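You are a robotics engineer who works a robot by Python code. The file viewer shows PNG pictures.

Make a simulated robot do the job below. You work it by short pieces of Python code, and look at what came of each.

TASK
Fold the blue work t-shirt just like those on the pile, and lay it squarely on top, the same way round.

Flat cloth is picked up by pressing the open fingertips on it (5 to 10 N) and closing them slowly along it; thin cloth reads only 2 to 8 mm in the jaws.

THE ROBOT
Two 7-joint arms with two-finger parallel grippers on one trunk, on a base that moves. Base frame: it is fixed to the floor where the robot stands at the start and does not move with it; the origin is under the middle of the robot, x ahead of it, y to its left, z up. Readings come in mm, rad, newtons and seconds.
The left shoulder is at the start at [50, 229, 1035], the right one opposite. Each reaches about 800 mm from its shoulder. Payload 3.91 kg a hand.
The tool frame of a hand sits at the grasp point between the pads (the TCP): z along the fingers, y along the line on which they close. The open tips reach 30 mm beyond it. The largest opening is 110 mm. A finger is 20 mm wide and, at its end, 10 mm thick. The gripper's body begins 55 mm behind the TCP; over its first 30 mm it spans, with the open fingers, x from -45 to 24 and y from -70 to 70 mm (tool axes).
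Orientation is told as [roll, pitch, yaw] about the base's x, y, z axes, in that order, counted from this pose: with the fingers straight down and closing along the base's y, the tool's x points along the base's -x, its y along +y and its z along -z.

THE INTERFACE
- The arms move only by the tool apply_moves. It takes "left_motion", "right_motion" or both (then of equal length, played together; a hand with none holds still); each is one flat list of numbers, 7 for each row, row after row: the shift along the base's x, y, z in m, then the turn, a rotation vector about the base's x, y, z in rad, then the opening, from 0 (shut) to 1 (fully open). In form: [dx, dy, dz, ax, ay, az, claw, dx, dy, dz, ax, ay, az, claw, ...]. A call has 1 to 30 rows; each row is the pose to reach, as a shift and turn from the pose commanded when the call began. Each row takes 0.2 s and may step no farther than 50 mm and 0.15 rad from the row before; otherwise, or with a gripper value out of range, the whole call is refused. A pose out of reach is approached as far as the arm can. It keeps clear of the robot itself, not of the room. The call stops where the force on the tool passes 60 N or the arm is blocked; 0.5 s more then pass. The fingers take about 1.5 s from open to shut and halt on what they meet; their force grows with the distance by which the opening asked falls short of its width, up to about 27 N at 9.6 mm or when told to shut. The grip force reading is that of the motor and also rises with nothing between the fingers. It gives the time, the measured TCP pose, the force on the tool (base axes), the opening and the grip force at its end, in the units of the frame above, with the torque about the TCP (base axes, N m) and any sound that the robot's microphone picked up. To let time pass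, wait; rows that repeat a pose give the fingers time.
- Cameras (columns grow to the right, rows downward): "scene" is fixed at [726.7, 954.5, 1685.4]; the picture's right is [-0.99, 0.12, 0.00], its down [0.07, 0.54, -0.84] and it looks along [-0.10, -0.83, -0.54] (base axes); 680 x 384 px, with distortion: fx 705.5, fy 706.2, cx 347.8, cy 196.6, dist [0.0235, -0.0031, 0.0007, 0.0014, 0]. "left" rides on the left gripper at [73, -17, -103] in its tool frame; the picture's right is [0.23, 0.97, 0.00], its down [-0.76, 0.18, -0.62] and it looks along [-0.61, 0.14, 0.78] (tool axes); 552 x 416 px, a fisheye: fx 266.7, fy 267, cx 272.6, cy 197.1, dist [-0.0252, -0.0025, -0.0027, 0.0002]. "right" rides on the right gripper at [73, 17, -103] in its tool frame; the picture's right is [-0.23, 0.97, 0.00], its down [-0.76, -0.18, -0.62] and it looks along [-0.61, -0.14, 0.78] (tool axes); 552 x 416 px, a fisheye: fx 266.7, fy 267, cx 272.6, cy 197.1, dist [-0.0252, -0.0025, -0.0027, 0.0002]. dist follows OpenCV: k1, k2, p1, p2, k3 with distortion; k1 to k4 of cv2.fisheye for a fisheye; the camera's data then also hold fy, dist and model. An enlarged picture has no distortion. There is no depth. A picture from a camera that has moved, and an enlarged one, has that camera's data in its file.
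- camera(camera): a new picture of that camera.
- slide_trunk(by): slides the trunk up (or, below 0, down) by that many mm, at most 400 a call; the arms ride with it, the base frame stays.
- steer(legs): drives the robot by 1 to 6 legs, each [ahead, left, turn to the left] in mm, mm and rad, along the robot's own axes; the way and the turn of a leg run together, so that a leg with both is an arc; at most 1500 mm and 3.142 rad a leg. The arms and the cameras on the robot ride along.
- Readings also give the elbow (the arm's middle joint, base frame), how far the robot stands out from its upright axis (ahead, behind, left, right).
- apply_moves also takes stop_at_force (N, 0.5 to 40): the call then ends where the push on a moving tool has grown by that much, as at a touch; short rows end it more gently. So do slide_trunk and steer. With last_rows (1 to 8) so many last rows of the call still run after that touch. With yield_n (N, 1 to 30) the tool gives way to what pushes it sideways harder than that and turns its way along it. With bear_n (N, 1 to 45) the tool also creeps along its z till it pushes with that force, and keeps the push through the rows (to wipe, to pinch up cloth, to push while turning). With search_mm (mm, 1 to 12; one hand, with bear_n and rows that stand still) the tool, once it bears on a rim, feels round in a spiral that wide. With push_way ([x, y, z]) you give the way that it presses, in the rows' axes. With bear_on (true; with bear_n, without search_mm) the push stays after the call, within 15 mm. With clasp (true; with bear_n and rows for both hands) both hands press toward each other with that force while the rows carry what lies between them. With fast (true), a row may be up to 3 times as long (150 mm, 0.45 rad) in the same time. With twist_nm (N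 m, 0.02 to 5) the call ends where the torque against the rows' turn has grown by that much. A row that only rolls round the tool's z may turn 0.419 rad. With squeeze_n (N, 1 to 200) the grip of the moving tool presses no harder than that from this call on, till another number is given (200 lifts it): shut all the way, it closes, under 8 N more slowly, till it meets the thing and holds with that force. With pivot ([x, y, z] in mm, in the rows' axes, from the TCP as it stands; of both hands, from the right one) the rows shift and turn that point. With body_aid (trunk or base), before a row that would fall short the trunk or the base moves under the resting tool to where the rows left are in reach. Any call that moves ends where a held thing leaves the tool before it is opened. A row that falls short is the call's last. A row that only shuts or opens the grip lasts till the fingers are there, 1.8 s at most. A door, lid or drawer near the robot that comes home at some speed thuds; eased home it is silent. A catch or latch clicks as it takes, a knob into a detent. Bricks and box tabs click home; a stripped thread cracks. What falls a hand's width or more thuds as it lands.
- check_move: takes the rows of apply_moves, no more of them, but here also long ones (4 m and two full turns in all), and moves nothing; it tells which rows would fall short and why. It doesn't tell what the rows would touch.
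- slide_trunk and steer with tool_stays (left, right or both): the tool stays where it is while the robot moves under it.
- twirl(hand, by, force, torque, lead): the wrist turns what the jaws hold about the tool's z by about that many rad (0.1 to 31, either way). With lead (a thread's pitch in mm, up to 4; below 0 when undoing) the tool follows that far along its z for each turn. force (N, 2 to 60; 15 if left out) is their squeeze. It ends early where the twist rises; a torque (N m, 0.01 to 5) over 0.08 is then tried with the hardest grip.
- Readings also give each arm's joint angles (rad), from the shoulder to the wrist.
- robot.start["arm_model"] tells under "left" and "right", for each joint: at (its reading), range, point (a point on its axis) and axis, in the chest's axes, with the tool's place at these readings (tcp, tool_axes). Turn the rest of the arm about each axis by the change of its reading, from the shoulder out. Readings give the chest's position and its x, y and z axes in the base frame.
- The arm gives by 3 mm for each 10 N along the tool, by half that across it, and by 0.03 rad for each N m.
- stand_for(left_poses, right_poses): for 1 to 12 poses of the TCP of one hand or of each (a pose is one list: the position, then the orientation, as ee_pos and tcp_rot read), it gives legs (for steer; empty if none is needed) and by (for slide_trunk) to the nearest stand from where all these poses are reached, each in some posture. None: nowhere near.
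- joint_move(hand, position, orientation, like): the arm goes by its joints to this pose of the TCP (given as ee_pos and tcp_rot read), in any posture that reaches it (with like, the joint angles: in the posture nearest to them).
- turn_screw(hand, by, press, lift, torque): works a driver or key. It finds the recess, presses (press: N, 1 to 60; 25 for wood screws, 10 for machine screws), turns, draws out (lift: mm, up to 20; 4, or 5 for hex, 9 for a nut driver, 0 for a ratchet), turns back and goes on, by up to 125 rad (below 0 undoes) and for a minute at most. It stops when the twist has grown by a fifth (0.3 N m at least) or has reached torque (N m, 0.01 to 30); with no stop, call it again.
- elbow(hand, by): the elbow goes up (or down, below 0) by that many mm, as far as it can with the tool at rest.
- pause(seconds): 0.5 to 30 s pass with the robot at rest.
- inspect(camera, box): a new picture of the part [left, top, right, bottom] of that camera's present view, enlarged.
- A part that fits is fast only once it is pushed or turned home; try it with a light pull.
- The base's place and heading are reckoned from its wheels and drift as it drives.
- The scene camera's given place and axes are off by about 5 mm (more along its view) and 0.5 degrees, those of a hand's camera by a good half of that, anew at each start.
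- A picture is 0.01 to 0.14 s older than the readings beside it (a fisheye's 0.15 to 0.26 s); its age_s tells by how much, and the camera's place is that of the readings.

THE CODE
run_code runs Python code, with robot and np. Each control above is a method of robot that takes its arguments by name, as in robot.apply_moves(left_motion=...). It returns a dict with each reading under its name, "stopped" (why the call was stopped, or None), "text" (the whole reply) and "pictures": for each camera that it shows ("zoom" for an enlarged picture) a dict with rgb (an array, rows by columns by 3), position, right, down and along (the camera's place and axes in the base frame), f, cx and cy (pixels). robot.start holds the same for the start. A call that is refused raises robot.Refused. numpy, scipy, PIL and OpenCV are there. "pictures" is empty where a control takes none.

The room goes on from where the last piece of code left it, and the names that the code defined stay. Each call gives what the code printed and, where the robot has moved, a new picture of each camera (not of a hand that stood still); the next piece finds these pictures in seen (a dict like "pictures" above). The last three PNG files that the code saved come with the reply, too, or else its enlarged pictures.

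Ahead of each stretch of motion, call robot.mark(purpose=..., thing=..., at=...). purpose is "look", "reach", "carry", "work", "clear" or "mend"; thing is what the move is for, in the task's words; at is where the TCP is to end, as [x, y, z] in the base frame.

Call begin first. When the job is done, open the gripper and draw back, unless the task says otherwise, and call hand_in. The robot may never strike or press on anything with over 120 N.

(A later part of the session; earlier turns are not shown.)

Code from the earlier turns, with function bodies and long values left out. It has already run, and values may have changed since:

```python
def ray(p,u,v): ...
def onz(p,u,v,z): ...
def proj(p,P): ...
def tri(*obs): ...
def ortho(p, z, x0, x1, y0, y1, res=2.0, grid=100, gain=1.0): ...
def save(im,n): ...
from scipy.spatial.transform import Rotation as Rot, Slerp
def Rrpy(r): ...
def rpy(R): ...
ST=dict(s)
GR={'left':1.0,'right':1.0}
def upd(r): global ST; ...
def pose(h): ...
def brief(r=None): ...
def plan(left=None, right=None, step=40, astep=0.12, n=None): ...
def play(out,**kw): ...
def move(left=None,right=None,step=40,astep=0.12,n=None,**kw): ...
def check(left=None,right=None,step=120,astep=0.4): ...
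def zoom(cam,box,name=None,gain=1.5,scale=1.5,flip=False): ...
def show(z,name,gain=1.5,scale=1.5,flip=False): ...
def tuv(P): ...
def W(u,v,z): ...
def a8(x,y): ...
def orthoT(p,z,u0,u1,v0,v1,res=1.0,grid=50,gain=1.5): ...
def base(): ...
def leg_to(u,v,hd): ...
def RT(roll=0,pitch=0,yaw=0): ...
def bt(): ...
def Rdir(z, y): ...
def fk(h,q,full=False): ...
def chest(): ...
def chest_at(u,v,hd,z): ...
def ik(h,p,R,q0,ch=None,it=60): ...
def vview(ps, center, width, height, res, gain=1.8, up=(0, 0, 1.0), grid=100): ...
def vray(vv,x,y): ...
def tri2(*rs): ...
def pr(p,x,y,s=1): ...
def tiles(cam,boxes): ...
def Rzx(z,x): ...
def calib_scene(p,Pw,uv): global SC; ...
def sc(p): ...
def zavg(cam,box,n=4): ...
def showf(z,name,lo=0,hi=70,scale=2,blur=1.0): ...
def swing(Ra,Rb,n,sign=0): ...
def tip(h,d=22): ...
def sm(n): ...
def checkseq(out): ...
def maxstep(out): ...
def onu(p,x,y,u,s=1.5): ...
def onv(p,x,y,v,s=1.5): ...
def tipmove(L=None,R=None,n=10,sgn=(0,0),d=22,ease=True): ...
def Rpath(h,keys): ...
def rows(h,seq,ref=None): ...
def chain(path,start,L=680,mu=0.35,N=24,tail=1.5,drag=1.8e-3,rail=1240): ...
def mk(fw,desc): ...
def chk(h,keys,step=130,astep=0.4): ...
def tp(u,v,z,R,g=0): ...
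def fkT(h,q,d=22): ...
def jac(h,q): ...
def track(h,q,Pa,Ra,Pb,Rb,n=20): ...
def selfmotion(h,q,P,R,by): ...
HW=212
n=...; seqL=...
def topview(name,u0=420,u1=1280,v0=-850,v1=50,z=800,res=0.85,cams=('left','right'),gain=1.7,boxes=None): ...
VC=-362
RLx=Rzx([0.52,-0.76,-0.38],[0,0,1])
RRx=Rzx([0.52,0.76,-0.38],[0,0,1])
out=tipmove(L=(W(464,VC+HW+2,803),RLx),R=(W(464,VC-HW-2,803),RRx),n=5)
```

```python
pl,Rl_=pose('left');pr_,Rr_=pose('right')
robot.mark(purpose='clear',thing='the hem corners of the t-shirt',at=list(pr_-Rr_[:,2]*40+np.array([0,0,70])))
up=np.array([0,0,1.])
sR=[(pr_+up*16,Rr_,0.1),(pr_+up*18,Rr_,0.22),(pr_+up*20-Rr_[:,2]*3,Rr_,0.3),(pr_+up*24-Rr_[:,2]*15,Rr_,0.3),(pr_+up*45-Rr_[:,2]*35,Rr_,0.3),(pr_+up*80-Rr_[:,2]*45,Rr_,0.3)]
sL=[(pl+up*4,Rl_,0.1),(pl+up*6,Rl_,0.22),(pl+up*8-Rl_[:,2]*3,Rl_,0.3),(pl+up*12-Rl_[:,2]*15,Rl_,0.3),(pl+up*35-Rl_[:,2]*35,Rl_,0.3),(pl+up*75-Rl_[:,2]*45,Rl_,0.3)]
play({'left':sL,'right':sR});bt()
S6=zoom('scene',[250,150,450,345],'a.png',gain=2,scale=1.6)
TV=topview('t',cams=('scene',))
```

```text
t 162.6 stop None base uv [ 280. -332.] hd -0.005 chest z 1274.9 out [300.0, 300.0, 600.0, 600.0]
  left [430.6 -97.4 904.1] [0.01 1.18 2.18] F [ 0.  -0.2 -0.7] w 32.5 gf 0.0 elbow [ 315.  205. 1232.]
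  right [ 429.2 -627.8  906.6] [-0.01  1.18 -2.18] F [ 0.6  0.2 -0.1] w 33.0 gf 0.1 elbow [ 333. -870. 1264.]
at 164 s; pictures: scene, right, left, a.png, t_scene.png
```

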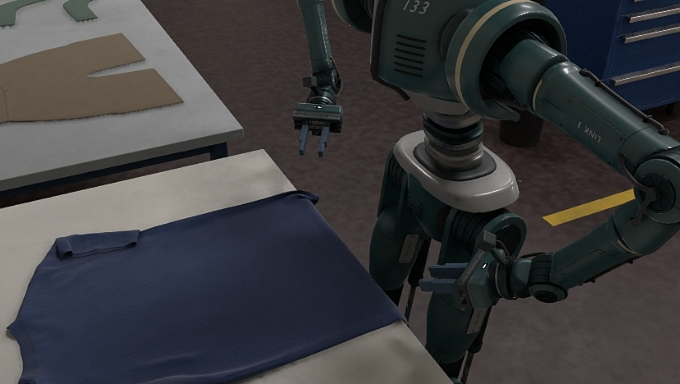

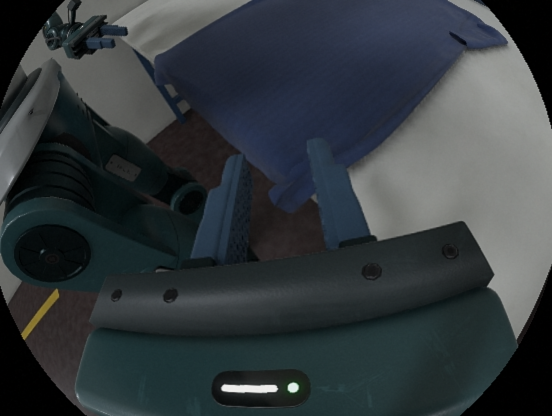

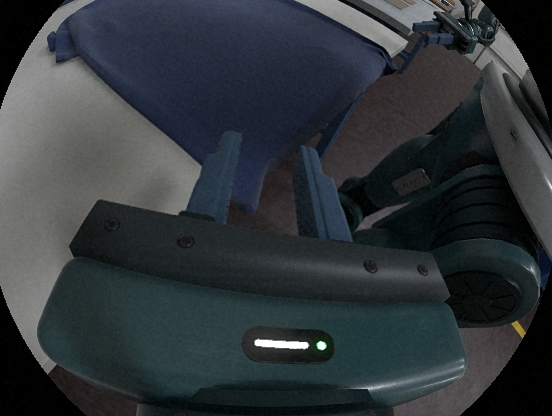

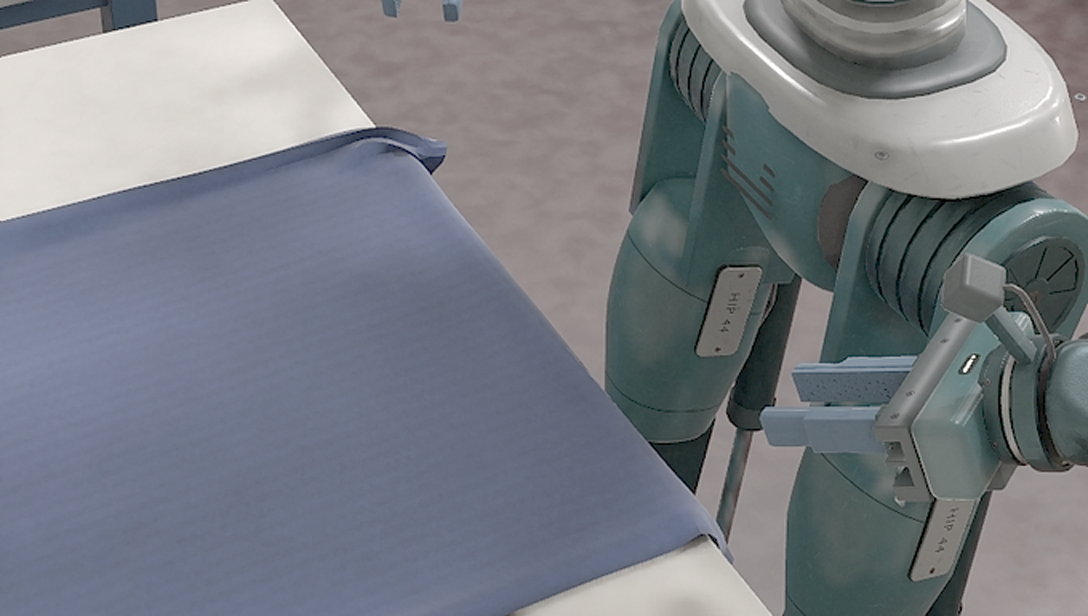

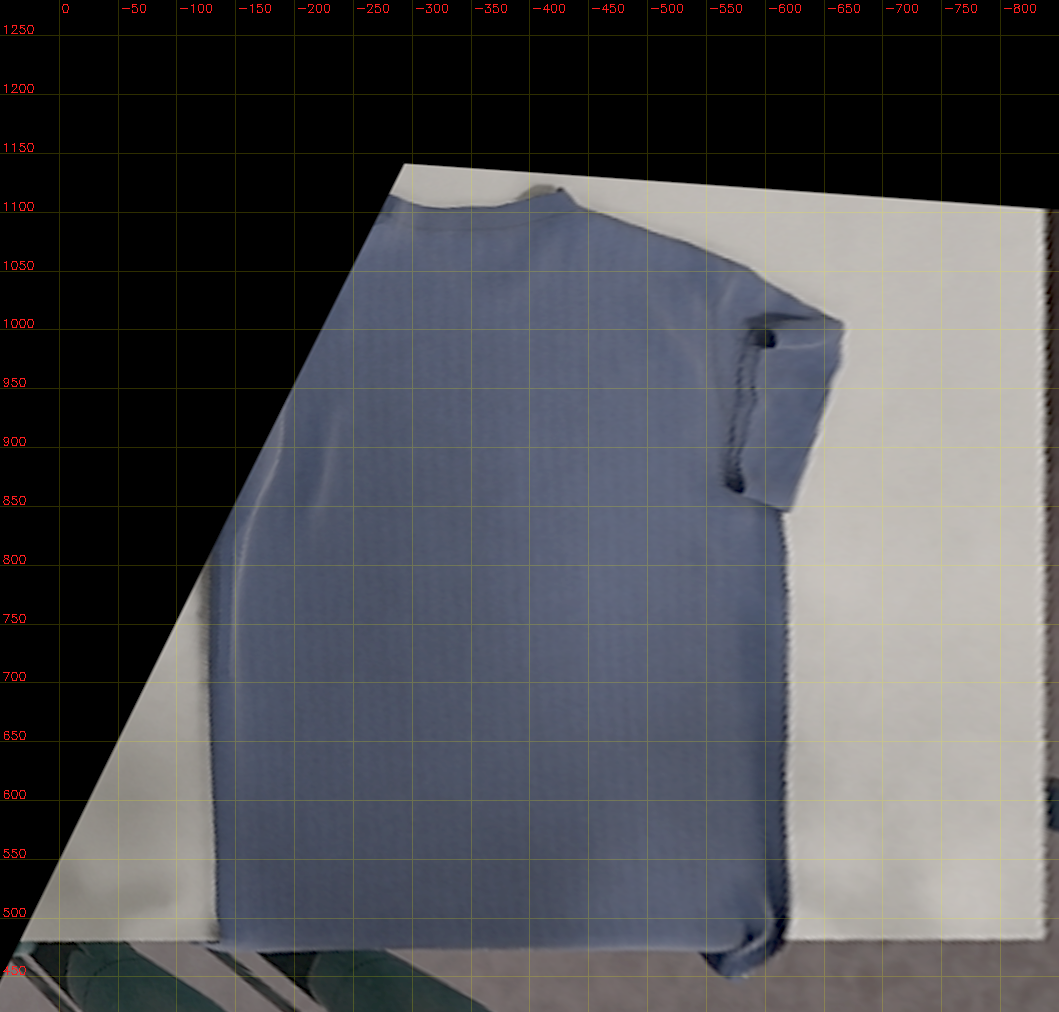

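```python
def sim(h,keys,q=None,ch=None,start=None,verbose=True):
    q=np.array(ST[h+'_joint angles']) if q is None else q;Pa,Ra=start or pose(h);worst=0
    for Pb,Rb,*_ in keys:
        rv=Rot.from_matrix(Rb@Ra.T).as_rotvec();n=max(4,int(np.linalg.norm(Pb-Pa)/25),int(np.linalg.norm(rv)/0.08));m2=0
        for f in np.arange(1,n+1)/n:
            q,e1,e2,el=ik(h,Pa+(Pb-Pa)*f,Rot.from_rotvec(rv*f).as_matrix()@Ra,q,ch=ch,it=8);worst=max(worst,e1,e2*200);m2=max(m2,q[1])
        if verbose: print(' ',h,q.round(2),'elbow',el.round(),'err',round(worst,1),'max j2',round(m2,2))
        Pa,Ra=Pb,Rb
    return q
def RF(pitch=0.,yaw=0.,roll=0.):
    # camera-far family: fingers down, leaning forward by pitch, tips leaning to the left by roll
    return RT(roll,-pitch,yaw)@np.diag([-1.,-1,1])
print(ST['left_joint angles'],ST['right_joint angles'])
kR=[(W(640,-560,900),Rzx([0.6,0.3,-0.75],[1,0,0.6]),0.4),(W(850,-620,1150),RF(0.5),0.5)]
kL=[(W(640,-130,900),Rzx([0.6,-0.3,-0.75],[1,0,0.6]),0.4),(W(850,-90,1150),RF(0.5),0.5)]
sim('right',kR);sim('left',kL);check(left=kL,right=kR);
```

```text
[-0.709, 1.475, -0.831, 2.119, -2.299, -0.67, -0.463] [-0.651, 1.609, -0.925, 1.998, -2.368, -0.873, -0.298]
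  right [ 0.22  1.21 -1.02  2.2   0.19 -0.67 -1.85] elbow [ 364. -844. 1154.] err 0.1 max j2 1.61
  right [ 1.2   0.85 -0.91  1.68  1.04 -1.56 -2.5 ] elbow [ 532. -785. 1208.] err 0.1 max j2 1.22
  left [ 0.18  1.12 -0.98  2.23  0.16 -0.77 -1.87] elbow [ 371.  169. 1128.] err 0.1 max j2 1.47
  left [ 1.17  0.75 -0.88  1.72  0.96 -1.64 -2.42] elbow [ 557.   97. 1195.] err 0.1 max j2 1.12
every row is in reach
at 164 s; pictures: scene
```

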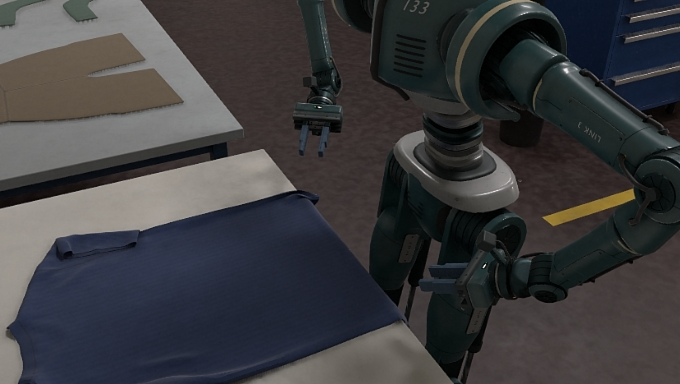

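```python
def jm(h,P,R,guess,go=True):
    q,e1,e2,el=ik(h,P,R,guess);q0=np.array(ST[h+'_joint angles'])
    T=np.array([fkT(h,q0+(q-q0)*f,30)[0] for f in np.linspace(0,1,11)]);print(h,q.round(2),round(e1,1),el.round());print(T[::2].round().tolist())
    if go and e1<1 and T[:,2].min()>850:
        try: return upd(robot.joint_move(hand=h,position=[float(x) for x in P],orientation=[float(x) for x in rpy(R)],like=[float(x) for x in q]))
        except robot.Refused as e: print('refused',e)
g0=[1.3,0.8,-1.2,1.4,-1.8,1.4,0.6]
PR_=W(900,-640,1170);PL_=W(900,-70,1170)
robot.mark(purpose='reach',thing='the sleeves of the t-shirt',at=list(PR_))
jm('right',PR_,RF(0.55),g0);GR['right']=ST['right_grip_width']/110
robot.mark(purpose='reach',thing='the sleeves of the t-shirt',at=list(PL_))
jm('left',PL_,RF(0.55),g0)
bt();print(ST['left_joint angles'],ST['right_joint angles'])
```

```text
right [ 1.45  0.84 -1.2   1.45 -1.98  1.37  0.56] 0.0 [ 546. -781. 1255.]
[[445.0, -605.0, 896.0], [559.0, -634.0, 836.0], [686.0, -657.0, 831.0], [803.0, -663.0, 883.0], [887.0, -654.0, 992.0], [916.0, -640.0, 1144.0]]
left [ 1.46  0.78 -1.22  1.5  -2.02  1.41  0.68] 0.0 [ 566.  101. 1256.]
[[446.0, -120.0, 892.0], [551.0, -102.0, 835.0], [673.0, -88.0, 828.0], [790.0, -81.0, 880.0], [879.0, -76.0, 988.0], [916.0, -70.0, 1144.0]]
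t 162.6 stop None base uv [ 280. -332.] hd -0.005 chest z 1274.9 out [300.0, 300.0, 600.0, 600.0]
  left [430.6 -97.4 904.1] [0.01 1.18 2.18] F [ 0.  -0.2 -0.7] w 32.5 gf 0.0 elbow [ 315.  205. 1232.]
  right [ 429.2 -627.8  906.6] [-0.01  1.18 -2.18] F [ 0.6  0.2 -0.1] w 33.0 gf 0.1 elbow [ 333. -870. 1264.]
[-0.709, 1.475, -0.831, 2.119, -2.299, -0.67, -0.463] [-0.651, 1.609, -0.925, 1.998, -2.368, -0.873, -0.298]
at 164 s; pictures: none, as the robot has not moved
```

```python
def jmove(h,P,R,guess):
    q,e1,e2,el=ik(h,P,R,guess)
    try: upd(robot.joint_move(hand=h,position=[float(x) for x in P],orientation=[float(x) for x in rpy(R)],like=[float(x) for x in q]));return True
    except robot.Refused as e: print(h,'refused',e);return False
PR_=W(880,-640,1200);PL_=W(880,-70,1200)
robot.mark(purpose='reach',thing='the sleeves of the t-shirt',at=list(PR_))
if jmove('right',PR_,RF(0.6),g0):
    robot.mark(purpose='reach',thing='the sleeves of the t-shirt',at=list(PL_))
    jmove('left',PL_,RF(0.6),g0)
bt();print(ST['left_joint angles'],ST['right_joint angles'])
```

```text
t 173.5 stop None base uv [ 280. -332.] hd -0.005 chest z 1275.4 out [630.0, 300.0, 520.0, 530.0]
  left [ 879.6  -70.1 1199.3] [ 0.    0.6  -3.14] F [ 0.4 -0.6 -0.3] w 32.5 gf 0.0 elbow [ 555.  114. 1259.]
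  right [ 879.7 -639.5 1199.8] [-0.    0.6  -3.15] F [-0.3  0.5 -0.1] w 33.0 gf 0.2 elbow [ 533. -793. 1259.]
[1.463, 0.834, -1.162, 1.623, -2.035, 1.456, 0.728] [1.454, 0.902, -1.143, 1.576, -1.991, 1.414, 0.611]
at 173 s; pictures: scene, right, left
```

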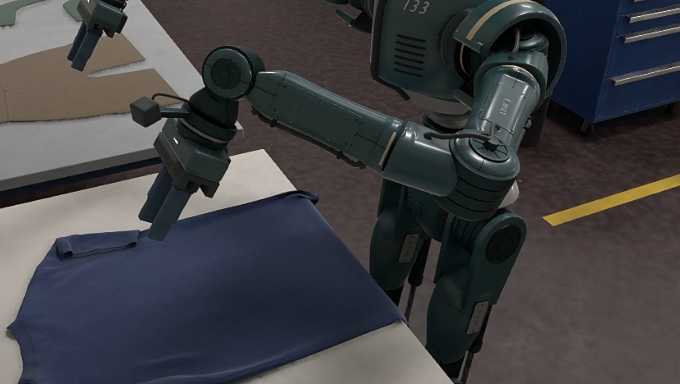

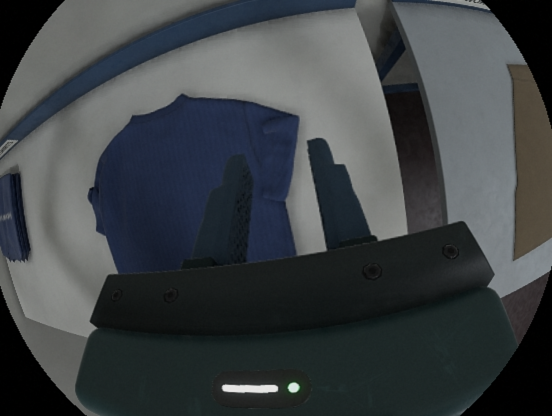

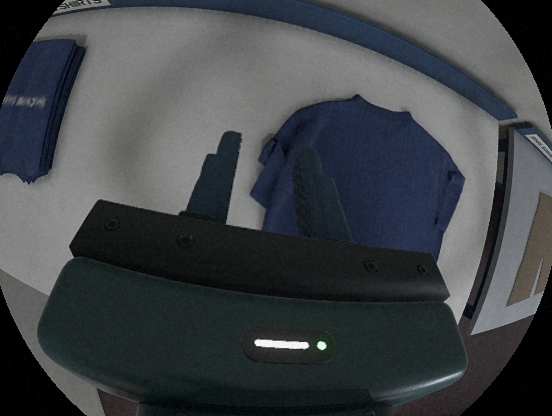

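```python
TV=topview('t',u0=700,res=0.8,gain=1.9,boxes={'left':[[240,85,370,230],[350,85,480,240]],'right':[[85,85,215,240],[190,85,320,230]]})
C1=zoom('left',[235,115,335,225],'c.png',gain=2.1,scale=2)
C2=zoom('right',[225,95,325,215])
```

```text
at 173 s; pictures: t_left.png, t_right.png, c.png
```

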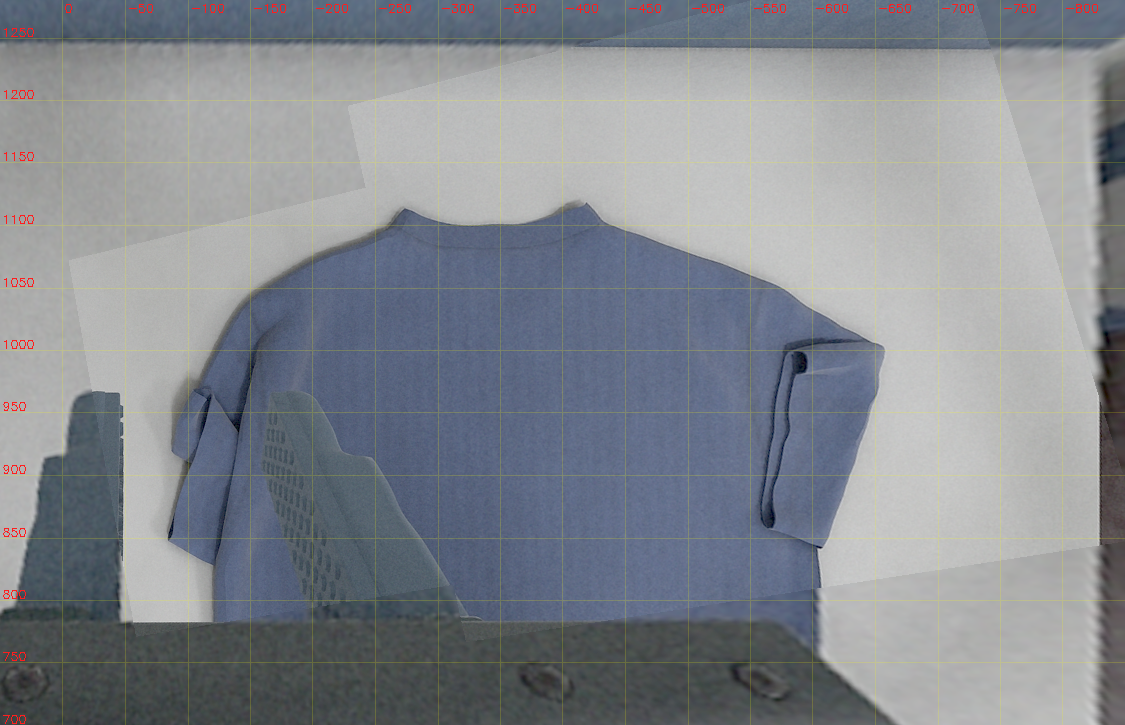

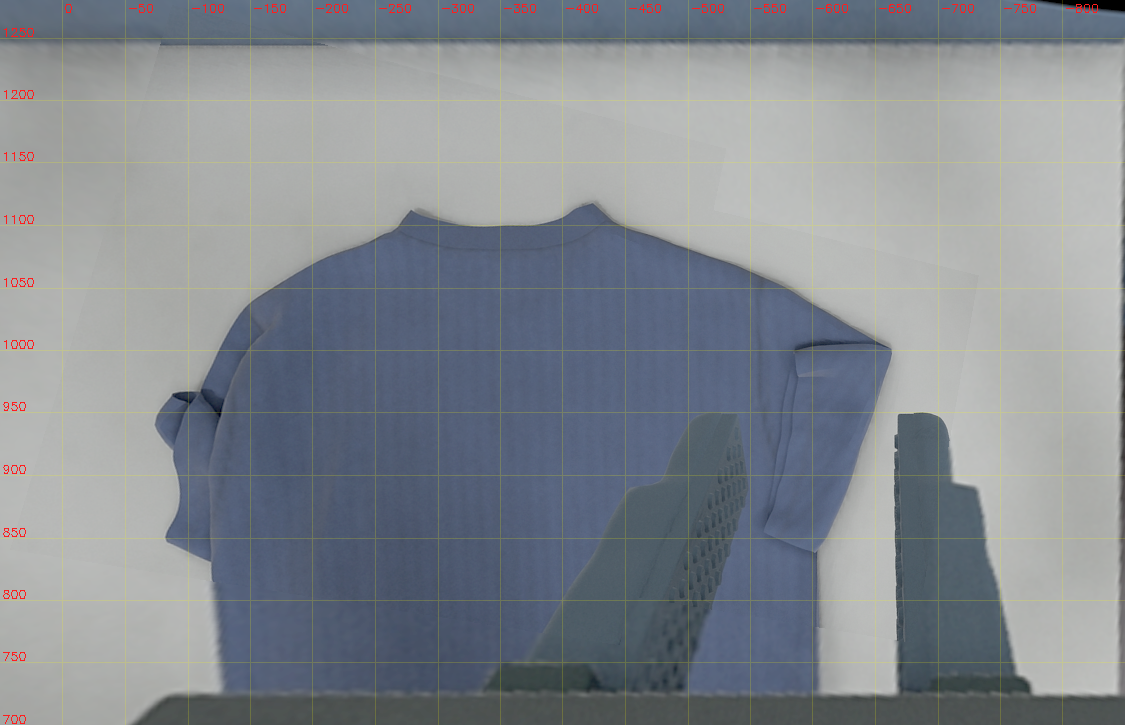

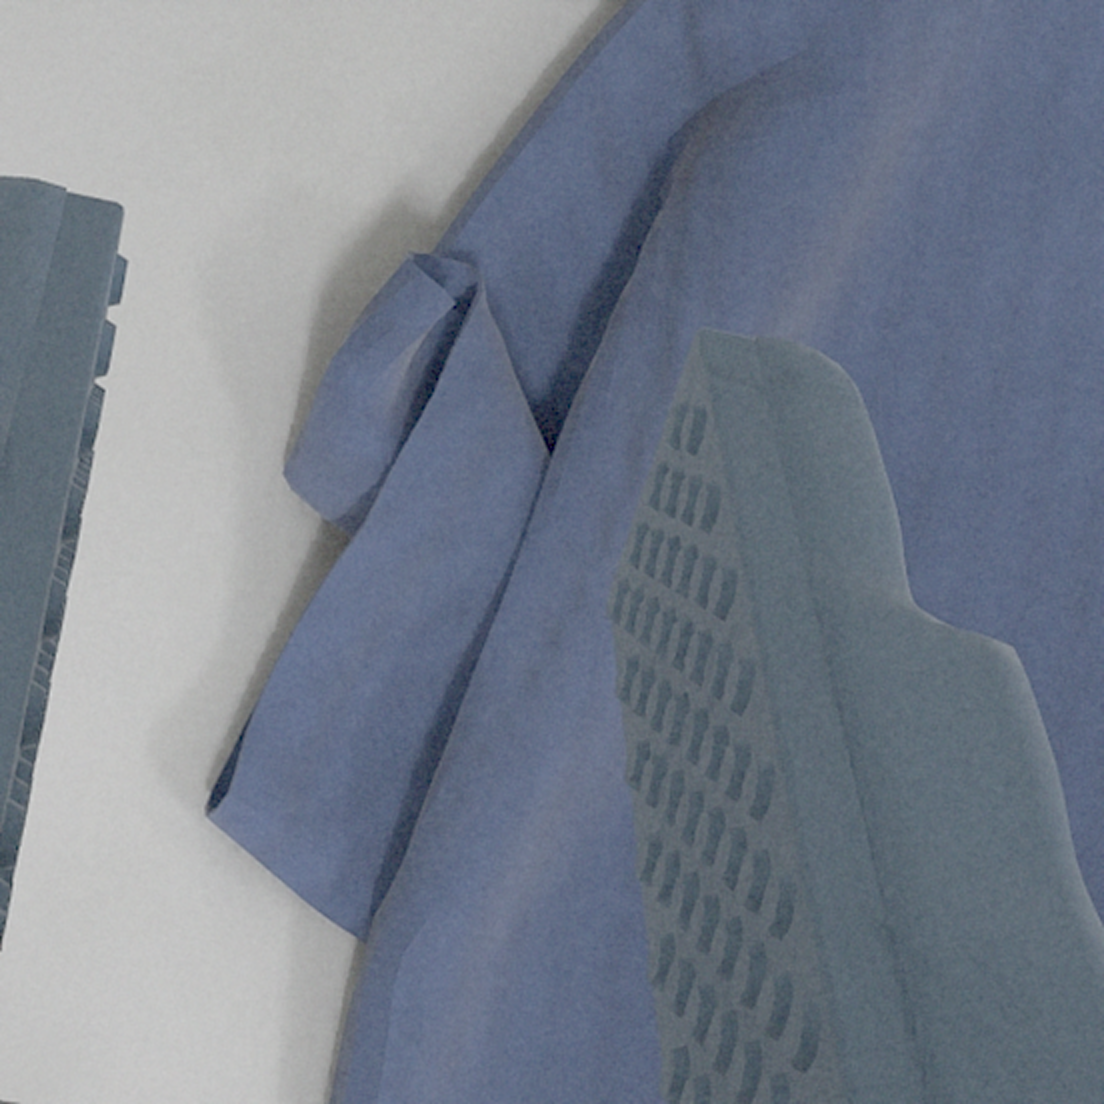

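```python
robot.mark(purpose='reach',thing='the shoulders of the t-shirt',at=list(W(1025,-185,830)))
upd(robot.slide_trunk(by=-195));bt()
upd(robot.steer(legs=[leg_to(305,-350,0)]));bt()
Rp=RF(np.radians(50))
def tipp(u,v,z,R,g): return (W(u,v,z)-30*R[:,2],R,g)
a=dict(left=[tipp(1040,-188,840,Rp,0.1),tipp(1040,-188,808,Rp,0.1),tipp(1086,-188,808,Rp,0.1)],right=[tipp(1046,-522,840,Rp,0.1),tipp(1046,-522,808,Rp,0.1),tipp(1092,-522,808,Rp,0.1)])
check(**a);
```

```text
t 176.4 stop None base uv [ 280. -332.] hd -0.005 chest z 1080.0 out [630.0, 300.0, 520.0, 530.0]
  left [ 880.   -70.3 1004.8] [ 0.    0.6  -3.14] F [ 0.1 -0.7 -0.2] w 32.5 gf 0.1 elbow [ 554.  114. 1067.]
  right [ 880.3 -640.3 1005.7] [-0.    0.6  -3.15] F [0.1 0.4 0.1] w 33.0 gf 0.1 elbow [ 533. -793. 1066.]
t 177.5 stop None base uv [ 306. -346.] hd -0.007 chest z 1079.9 out [630.0, 300.0, 520.0, 530.0]
  left [ 903.6  -85.9 1004.1] [ 0.    0.6  -3.14] F [ 0.5 -0.8 -0.3] w 32.5 gf 0.1 elbow [ 577.   98. 1066.]
  right [ 906.3 -655.9 1004.6] [-0.01  0.6  -3.14] F [-0.   0.2  0.2] w 33.0 gf 0.1 elbow [ 559. -810. 1065.]
every row is in reach
at 177 s; pictures: scene, right, left
```

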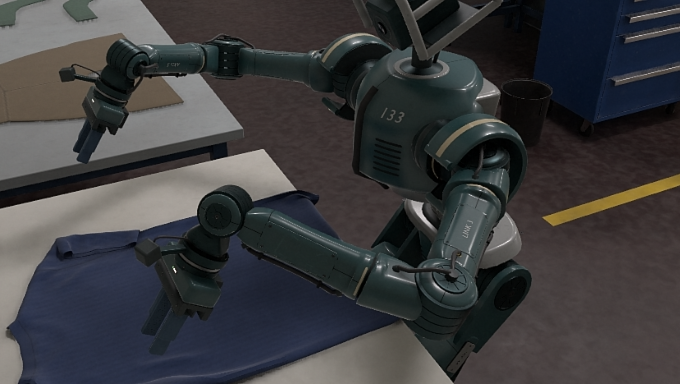

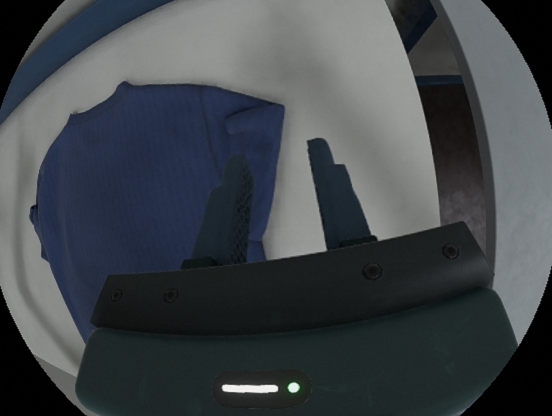

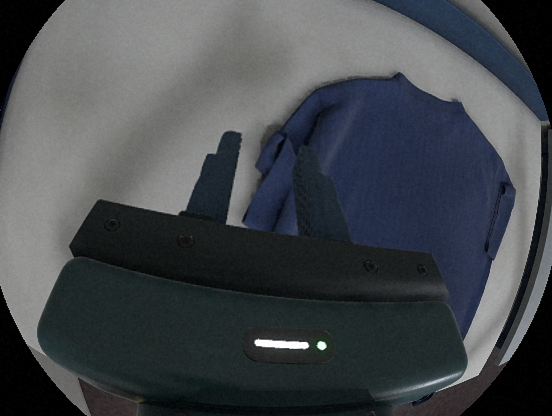

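```python
move(left=[tipp(1020,-178,880,Rp,0.12),tipp(1040,-188,822,Rp,0.12)],right=[tipp(1025,-535,880,Rp,0.12),tipp(1046,-522,822,Rp,0.12)],step=35,astep=0.1)
r=move(left=[tipp(1040,-188,798,Rp,0.12)],right=[tipp(1046,-522,798,Rp,0.12)],step=3,stop_at_force=3);bt()
print(tuv(tip('left',30)).round(1),tuv(tip('right',30)).round(1))
```

```text
STOP stopped in row 8 (left hand): the force on the tool changed by as much as was asked; the commanded pose now lies on the row's line, as far along as the tool got
t 182.2 stop stopped in row 8 (left hand): the force on the tool changed by as much as was asked; the commanded pose now lies on the row's line, as far along as the tool got base uv [ 306. -346.] hd -0.007 chest z 1079.8 out [750.0, 300.0, 410.0, 400.0]
  left [1017.2 -187.1  828.9] [ 0.    0.88 -3.14] F [-0.4 -0.4  2.9] w 13.7 gf 0.1 elbow [629. -12. 977.]
  right [1022.9 -521.8  828.5] [-0.    0.88 -3.14] F [0.  0.9 1.7] w 12.8 gf 0.0 elbow [ 626. -686.  976.]
[1040.2 -187.   809.7] [1046.  -521.6  809.3]
at 182 s; pictures: scene, right, left
```

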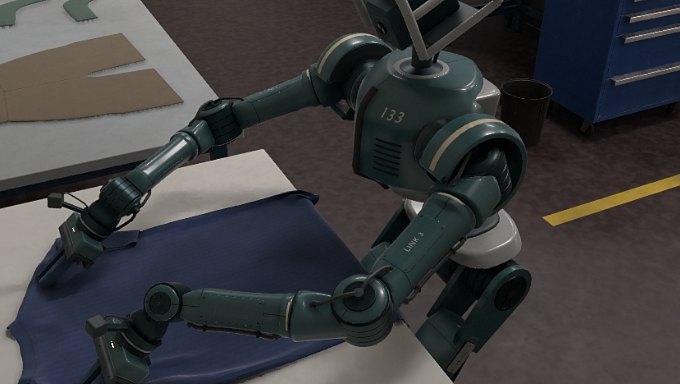

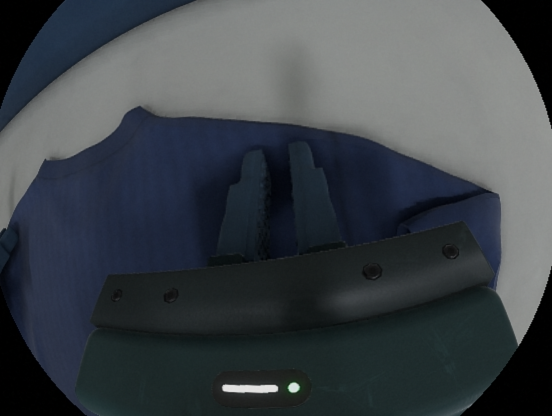

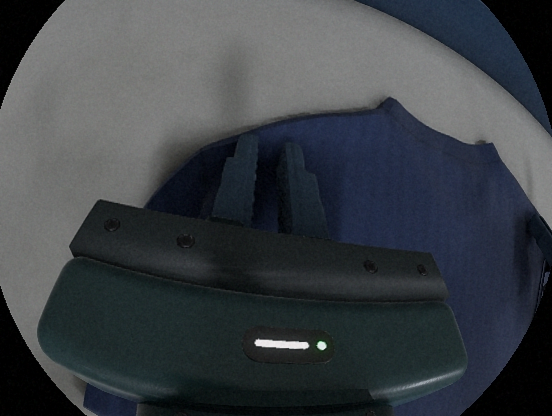

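```python
pl,_=pose('left');pr_,_=pose('right')
robot.mark(purpose='work',thing='slide the t-shirt up the table by its shoulders',at=list(pl+W(46,0,0)))
r=move(left=[(pl+W(48,3,0),None,None)],right=[(pr_+W(45,0,0),None,None)],n=7,bear_n=3.5,push_way=[0,0,-1]);bt()
TV=topview('t',cams=('scene',))
```

```text
t 184.0 stop None base uv [ 306. -346.] hd -0.007 chest z 1079.9 out [790.0, 300.0, 360.0, 350.0]
  left [1064.3 -184.5  828.1] [ 0.    0.88 -3.14] F [-1.2 -0.1  3.6] w 13.7 gf 0.1 elbow [647. -63. 988.]
  right [1067.4 -521.3  828.4] [ 0.01  0.88 -3.14] F [-1.   0.5  3.6] w 12.8 gf 0.0 elbow [ 646. -632.  988.]
at 184 s; pictures: scene, right, left, t_scene.png
```

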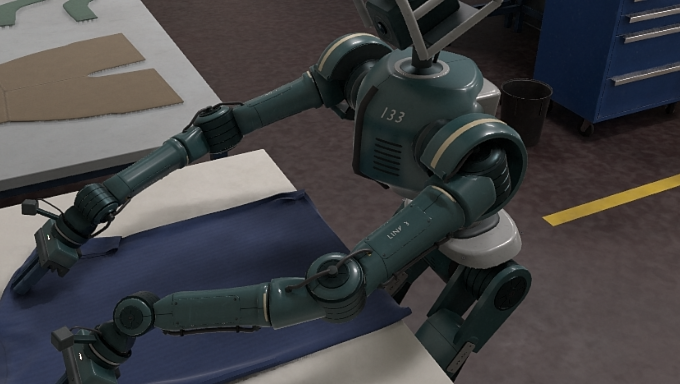

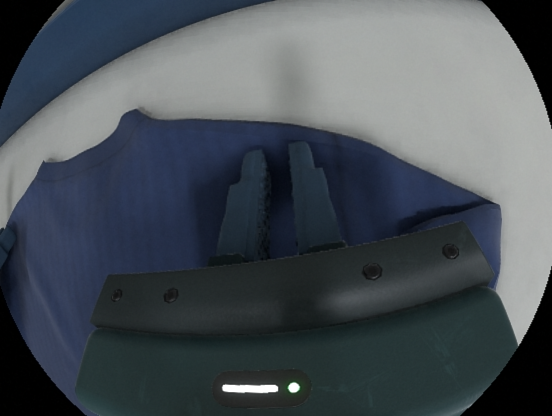

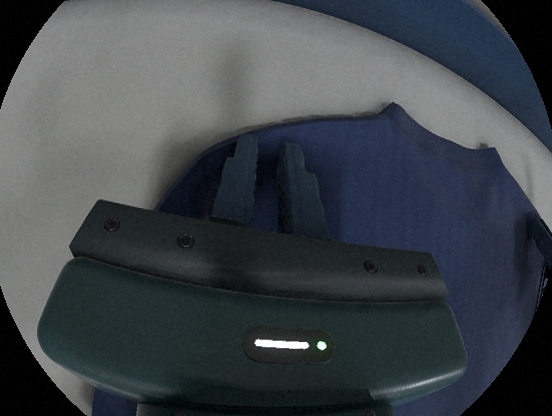

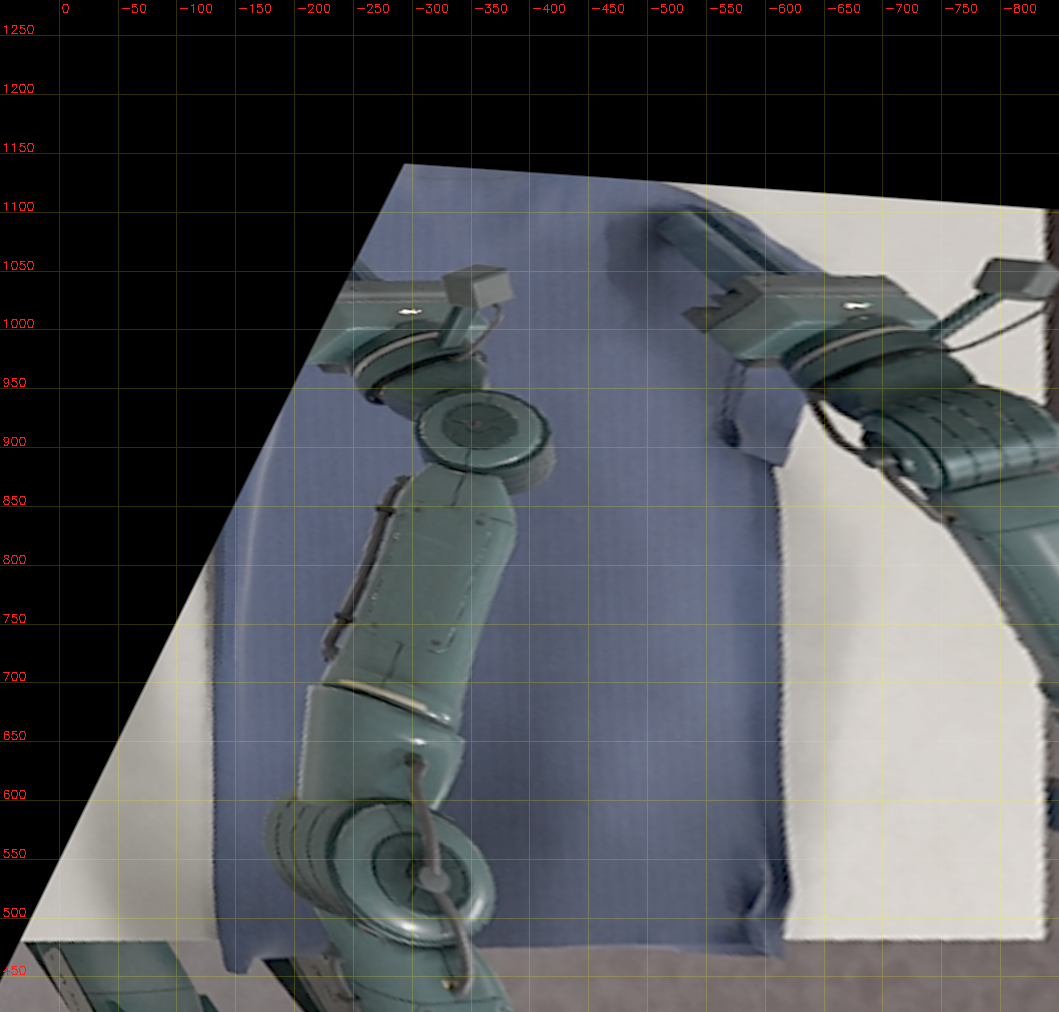

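```python
Rc=RF(np.radians(32))
pl,Rl_=pose('left')
a=dict(left=[(pl+W(-5,0,30),Rl_,0.15),tipp(990,-95,880,Rc,0.5)]);c_=check(**a)
if 'every row' in c_['text']:
    robot.mark(purpose='reach',thing='the left sleeve of the t-shirt',at=list(W(985,-95,832)))
    move(**a,step=25,astep=0.08);bt()
    C3=zoom('left',[190,40,370,230],'a.png',gain=2.1,scale=2)
```

```text
every row is in reach
t 187.2 stop None base uv [ 306. -346.] hd -0.007 chest z 1079.9 out [790.0, 300.0, 470.0, 350.0]
  left [974.9 -94.8 903.6] [-0.01  0.56 -3.15] F [ 0.2 -0.4 -0.3] w 55.2 gf 0.1 elbow [ 612.   47. 1028.]
  right [1067.8 -521.1  828.4] [ 0.01  0.88 -3.14] F [-1.   0.4  3.8] w 12.8 gf 0.0 elbow [ 646. -632.  988.]
at 187 s; pictures: scene, left, a.png
```

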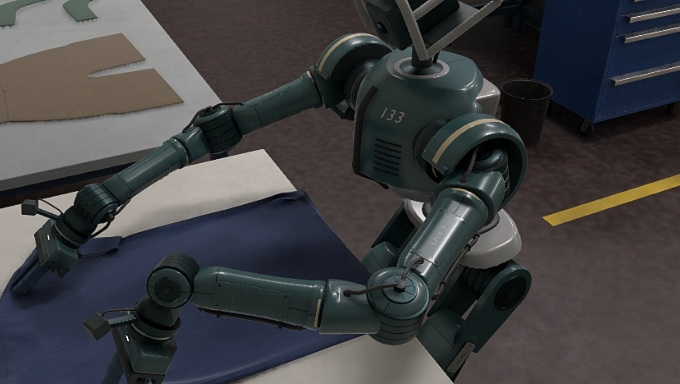

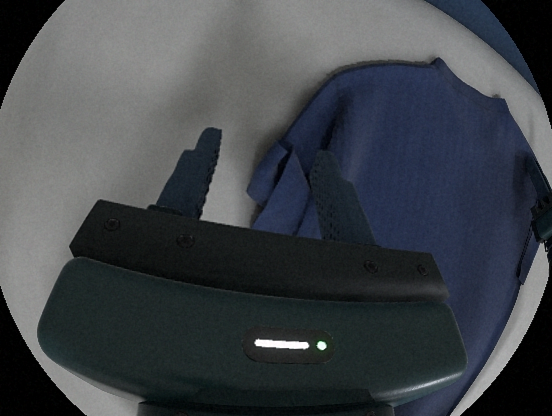

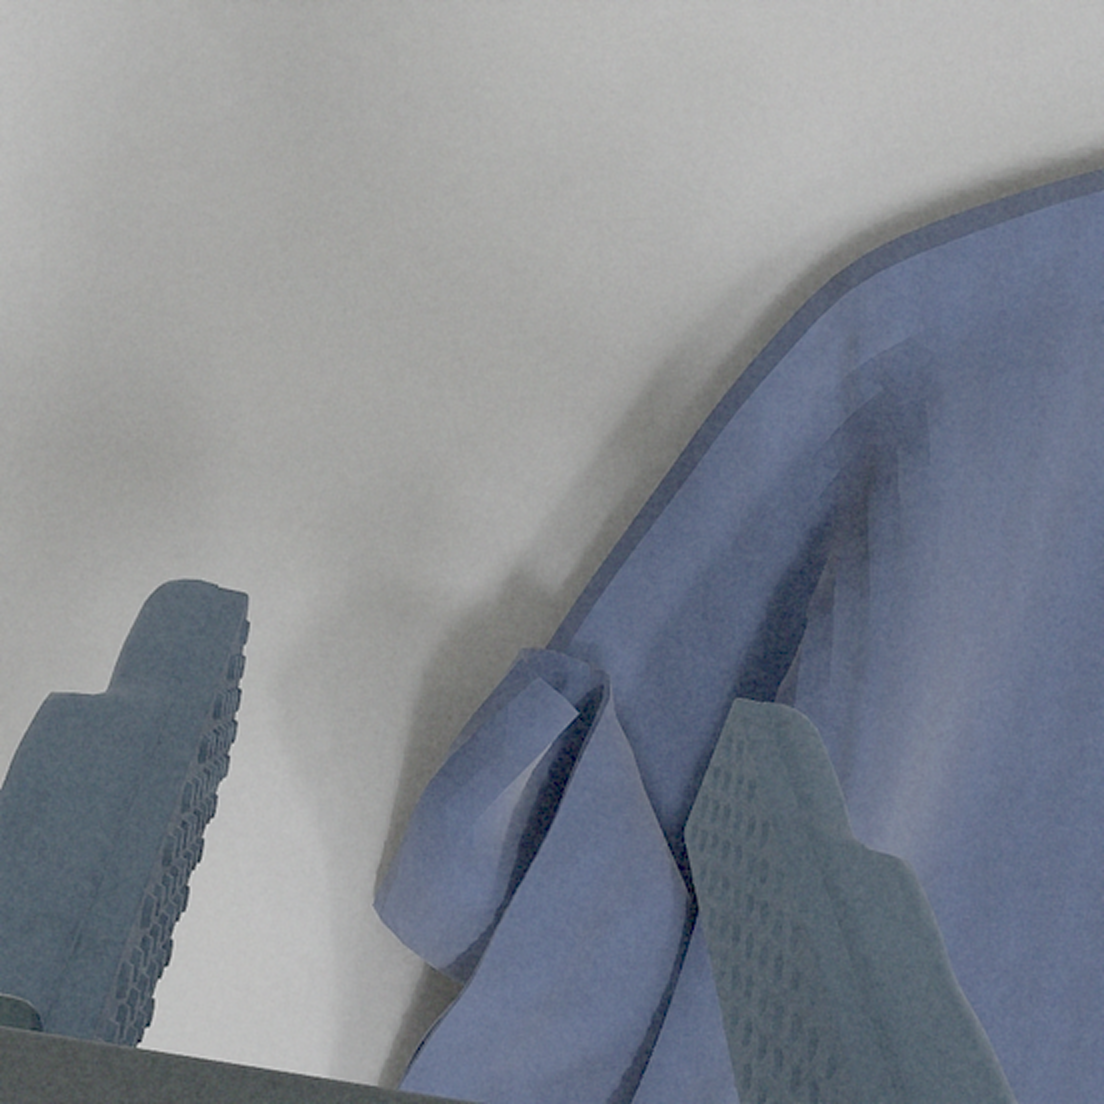

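```python
for nm,q,z in [('top corner',(560,695),823),('apex',(603,690),818),('loop end',(380,900),810),('loop left',(440,770),815),('pleat right',(690,895),810)]: print(nm,tuv(onz(C3,q[0]/2,q[1]/2,z)).round(1))
tc=tuv(onz(C3,560/2,720/2,821))
T=np.array([tc[0]+2,tc[1],817]);print(T)
move(left=[tipp(T[0]-6,T[1],835,Rc,0.4),tipp(*T,Rc,0.38)],step=20)
C4=zoom('left',[200,90,350,230],'a.png',gain=2.2,scale=1.5);bt()
```

```text
top corner [1001.9 -108.7  823. ]
apex [1004.5 -116.3  818. ]
loop end [963.4 -87.  810. ]
loop left [986.8 -92.7 815. ]
pleat right [ 973.8 -139.8  810. ]
[1000.20550386 -109.80022615  817.        ]
t 188.6 stop None base uv [ 306. -346.] hd -0.007 chest z 1079.9 out [790.0, 300.0, 450.0, 350.0]
  left [ 984.  -110.2  842. ] [ 0.    0.56 -3.14] F [-0.  -0.1  0. ] w 41.2 gf 0.1 elbow [ 617.   29. 1002.]
  right [1067.9 -521.2  828.4] [ 0.01  0.88 -3.14] F [-0.9  0.7  3.7] w 12.8 gf 0.0 elbow [ 646. -632.  988.]
at 189 s; pictures: scene, left, a.png
```

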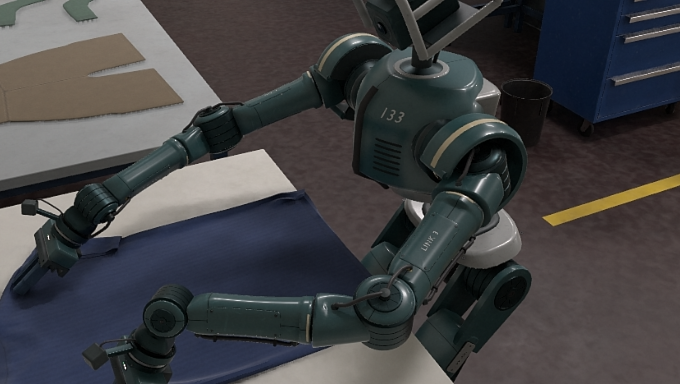

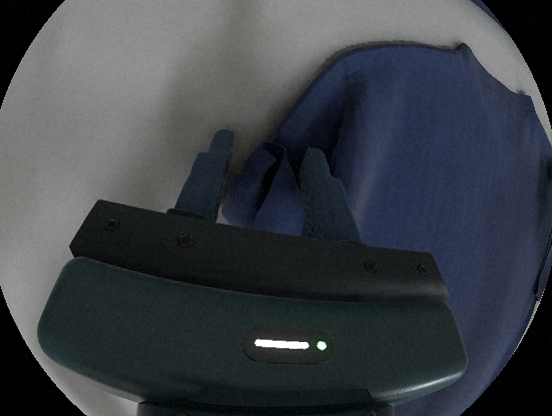

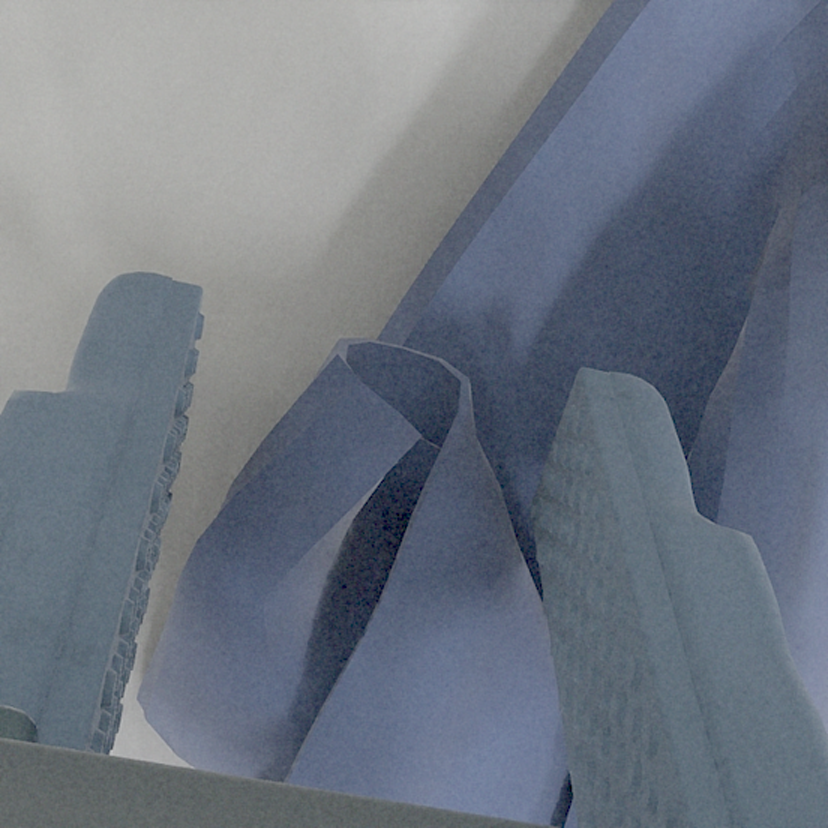

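```python
for qa,qb in [((523,650),(340,341)),((607,672),(469,377)),((578,713),(421,436))]:
    X,e=tri((C3,qa[0]/2,qa[1]/2),(C4,qb[0]/1.5,qb[1]/1.5));print(tuv(X).round(1),e)
move(left=[tipp(T[0]-1,T[1],816,Rc,0.0)],n=1);bt()
if ST['left_grip_width']>1.5:
    robot.mark(purpose='work',thing='pull the left sleeve out flat',at=list(W(985,5,850)))
    move(left=[tipp(998,-95,845,Rc,0),tipp(996,-50,848,Rc,0),tipp(998,-5,826,Rc,0)],step=20);bt()
```

```text
[1007.4 -101.8  822.6] [0.3, 0.3]
[1005.5 -114.1  833.6] [0.6, 0.6]
[ 998.6 -110.5  834.9] [0.3, 0.3]
t 189.3 stop None base uv [ 306. -346.] hd -0.007 chest z 1079.9 out [790.0, 300.0, 450.0, 350.0]
  left [ 983.6 -109.6  841.5] [-0.01  0.56 -3.14] F [-0.3 -0.9 -0.4] w 4.0 gf 10.7 elbow [ 617.   29. 1002.]
  right [1067.9 -521.3  828.4] [ 0.01  0.88 -3.14] F [-0.9  0.8  3.8] w 12.8 gf 0.2 elbow [ 646. -632.  988.]
t 191.5 stop None base uv [ 306. -346.] hd -0.007 chest z 1079.9 out [790.0, 300.0, 490.0, 350.0]
  left [982.1  -4.7 851.1] [ 0.01  0.56 -3.13] F [-0.4 -1.5 -0.3] w 3.6 gf 26.8 elbow [ 590.   71. 1009.]
  right [1068.  -521.1  828.4] [ 0.01  0.88 -3.14] F [-0.5  1.3  3.9] w 13.0 gf 0.1 elbow [ 646. -632.  988.]
at 192 s; pictures: scene, left
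```

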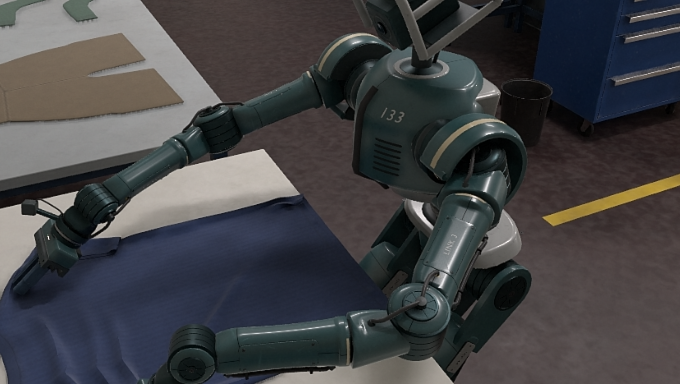

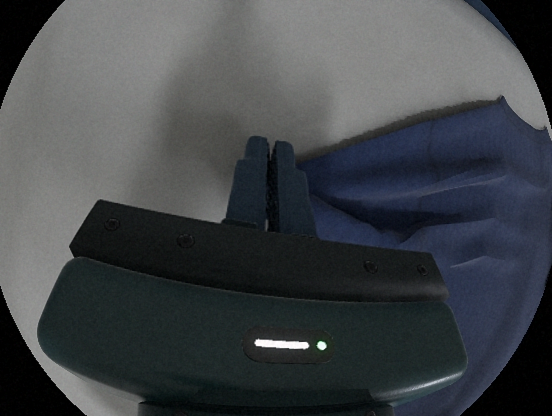

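```python
TV=topview('t',cams=('scene','left'),boxes={'left':[[280,90,420,250],[400,80,550,250]]},gain=2)
C5=zoom('right',[0,90,130,290],'c.png',gain=2,scale=1.5)
```

```text
at 192 s; pictures: t_scene.png, t_left.png, c.png
```

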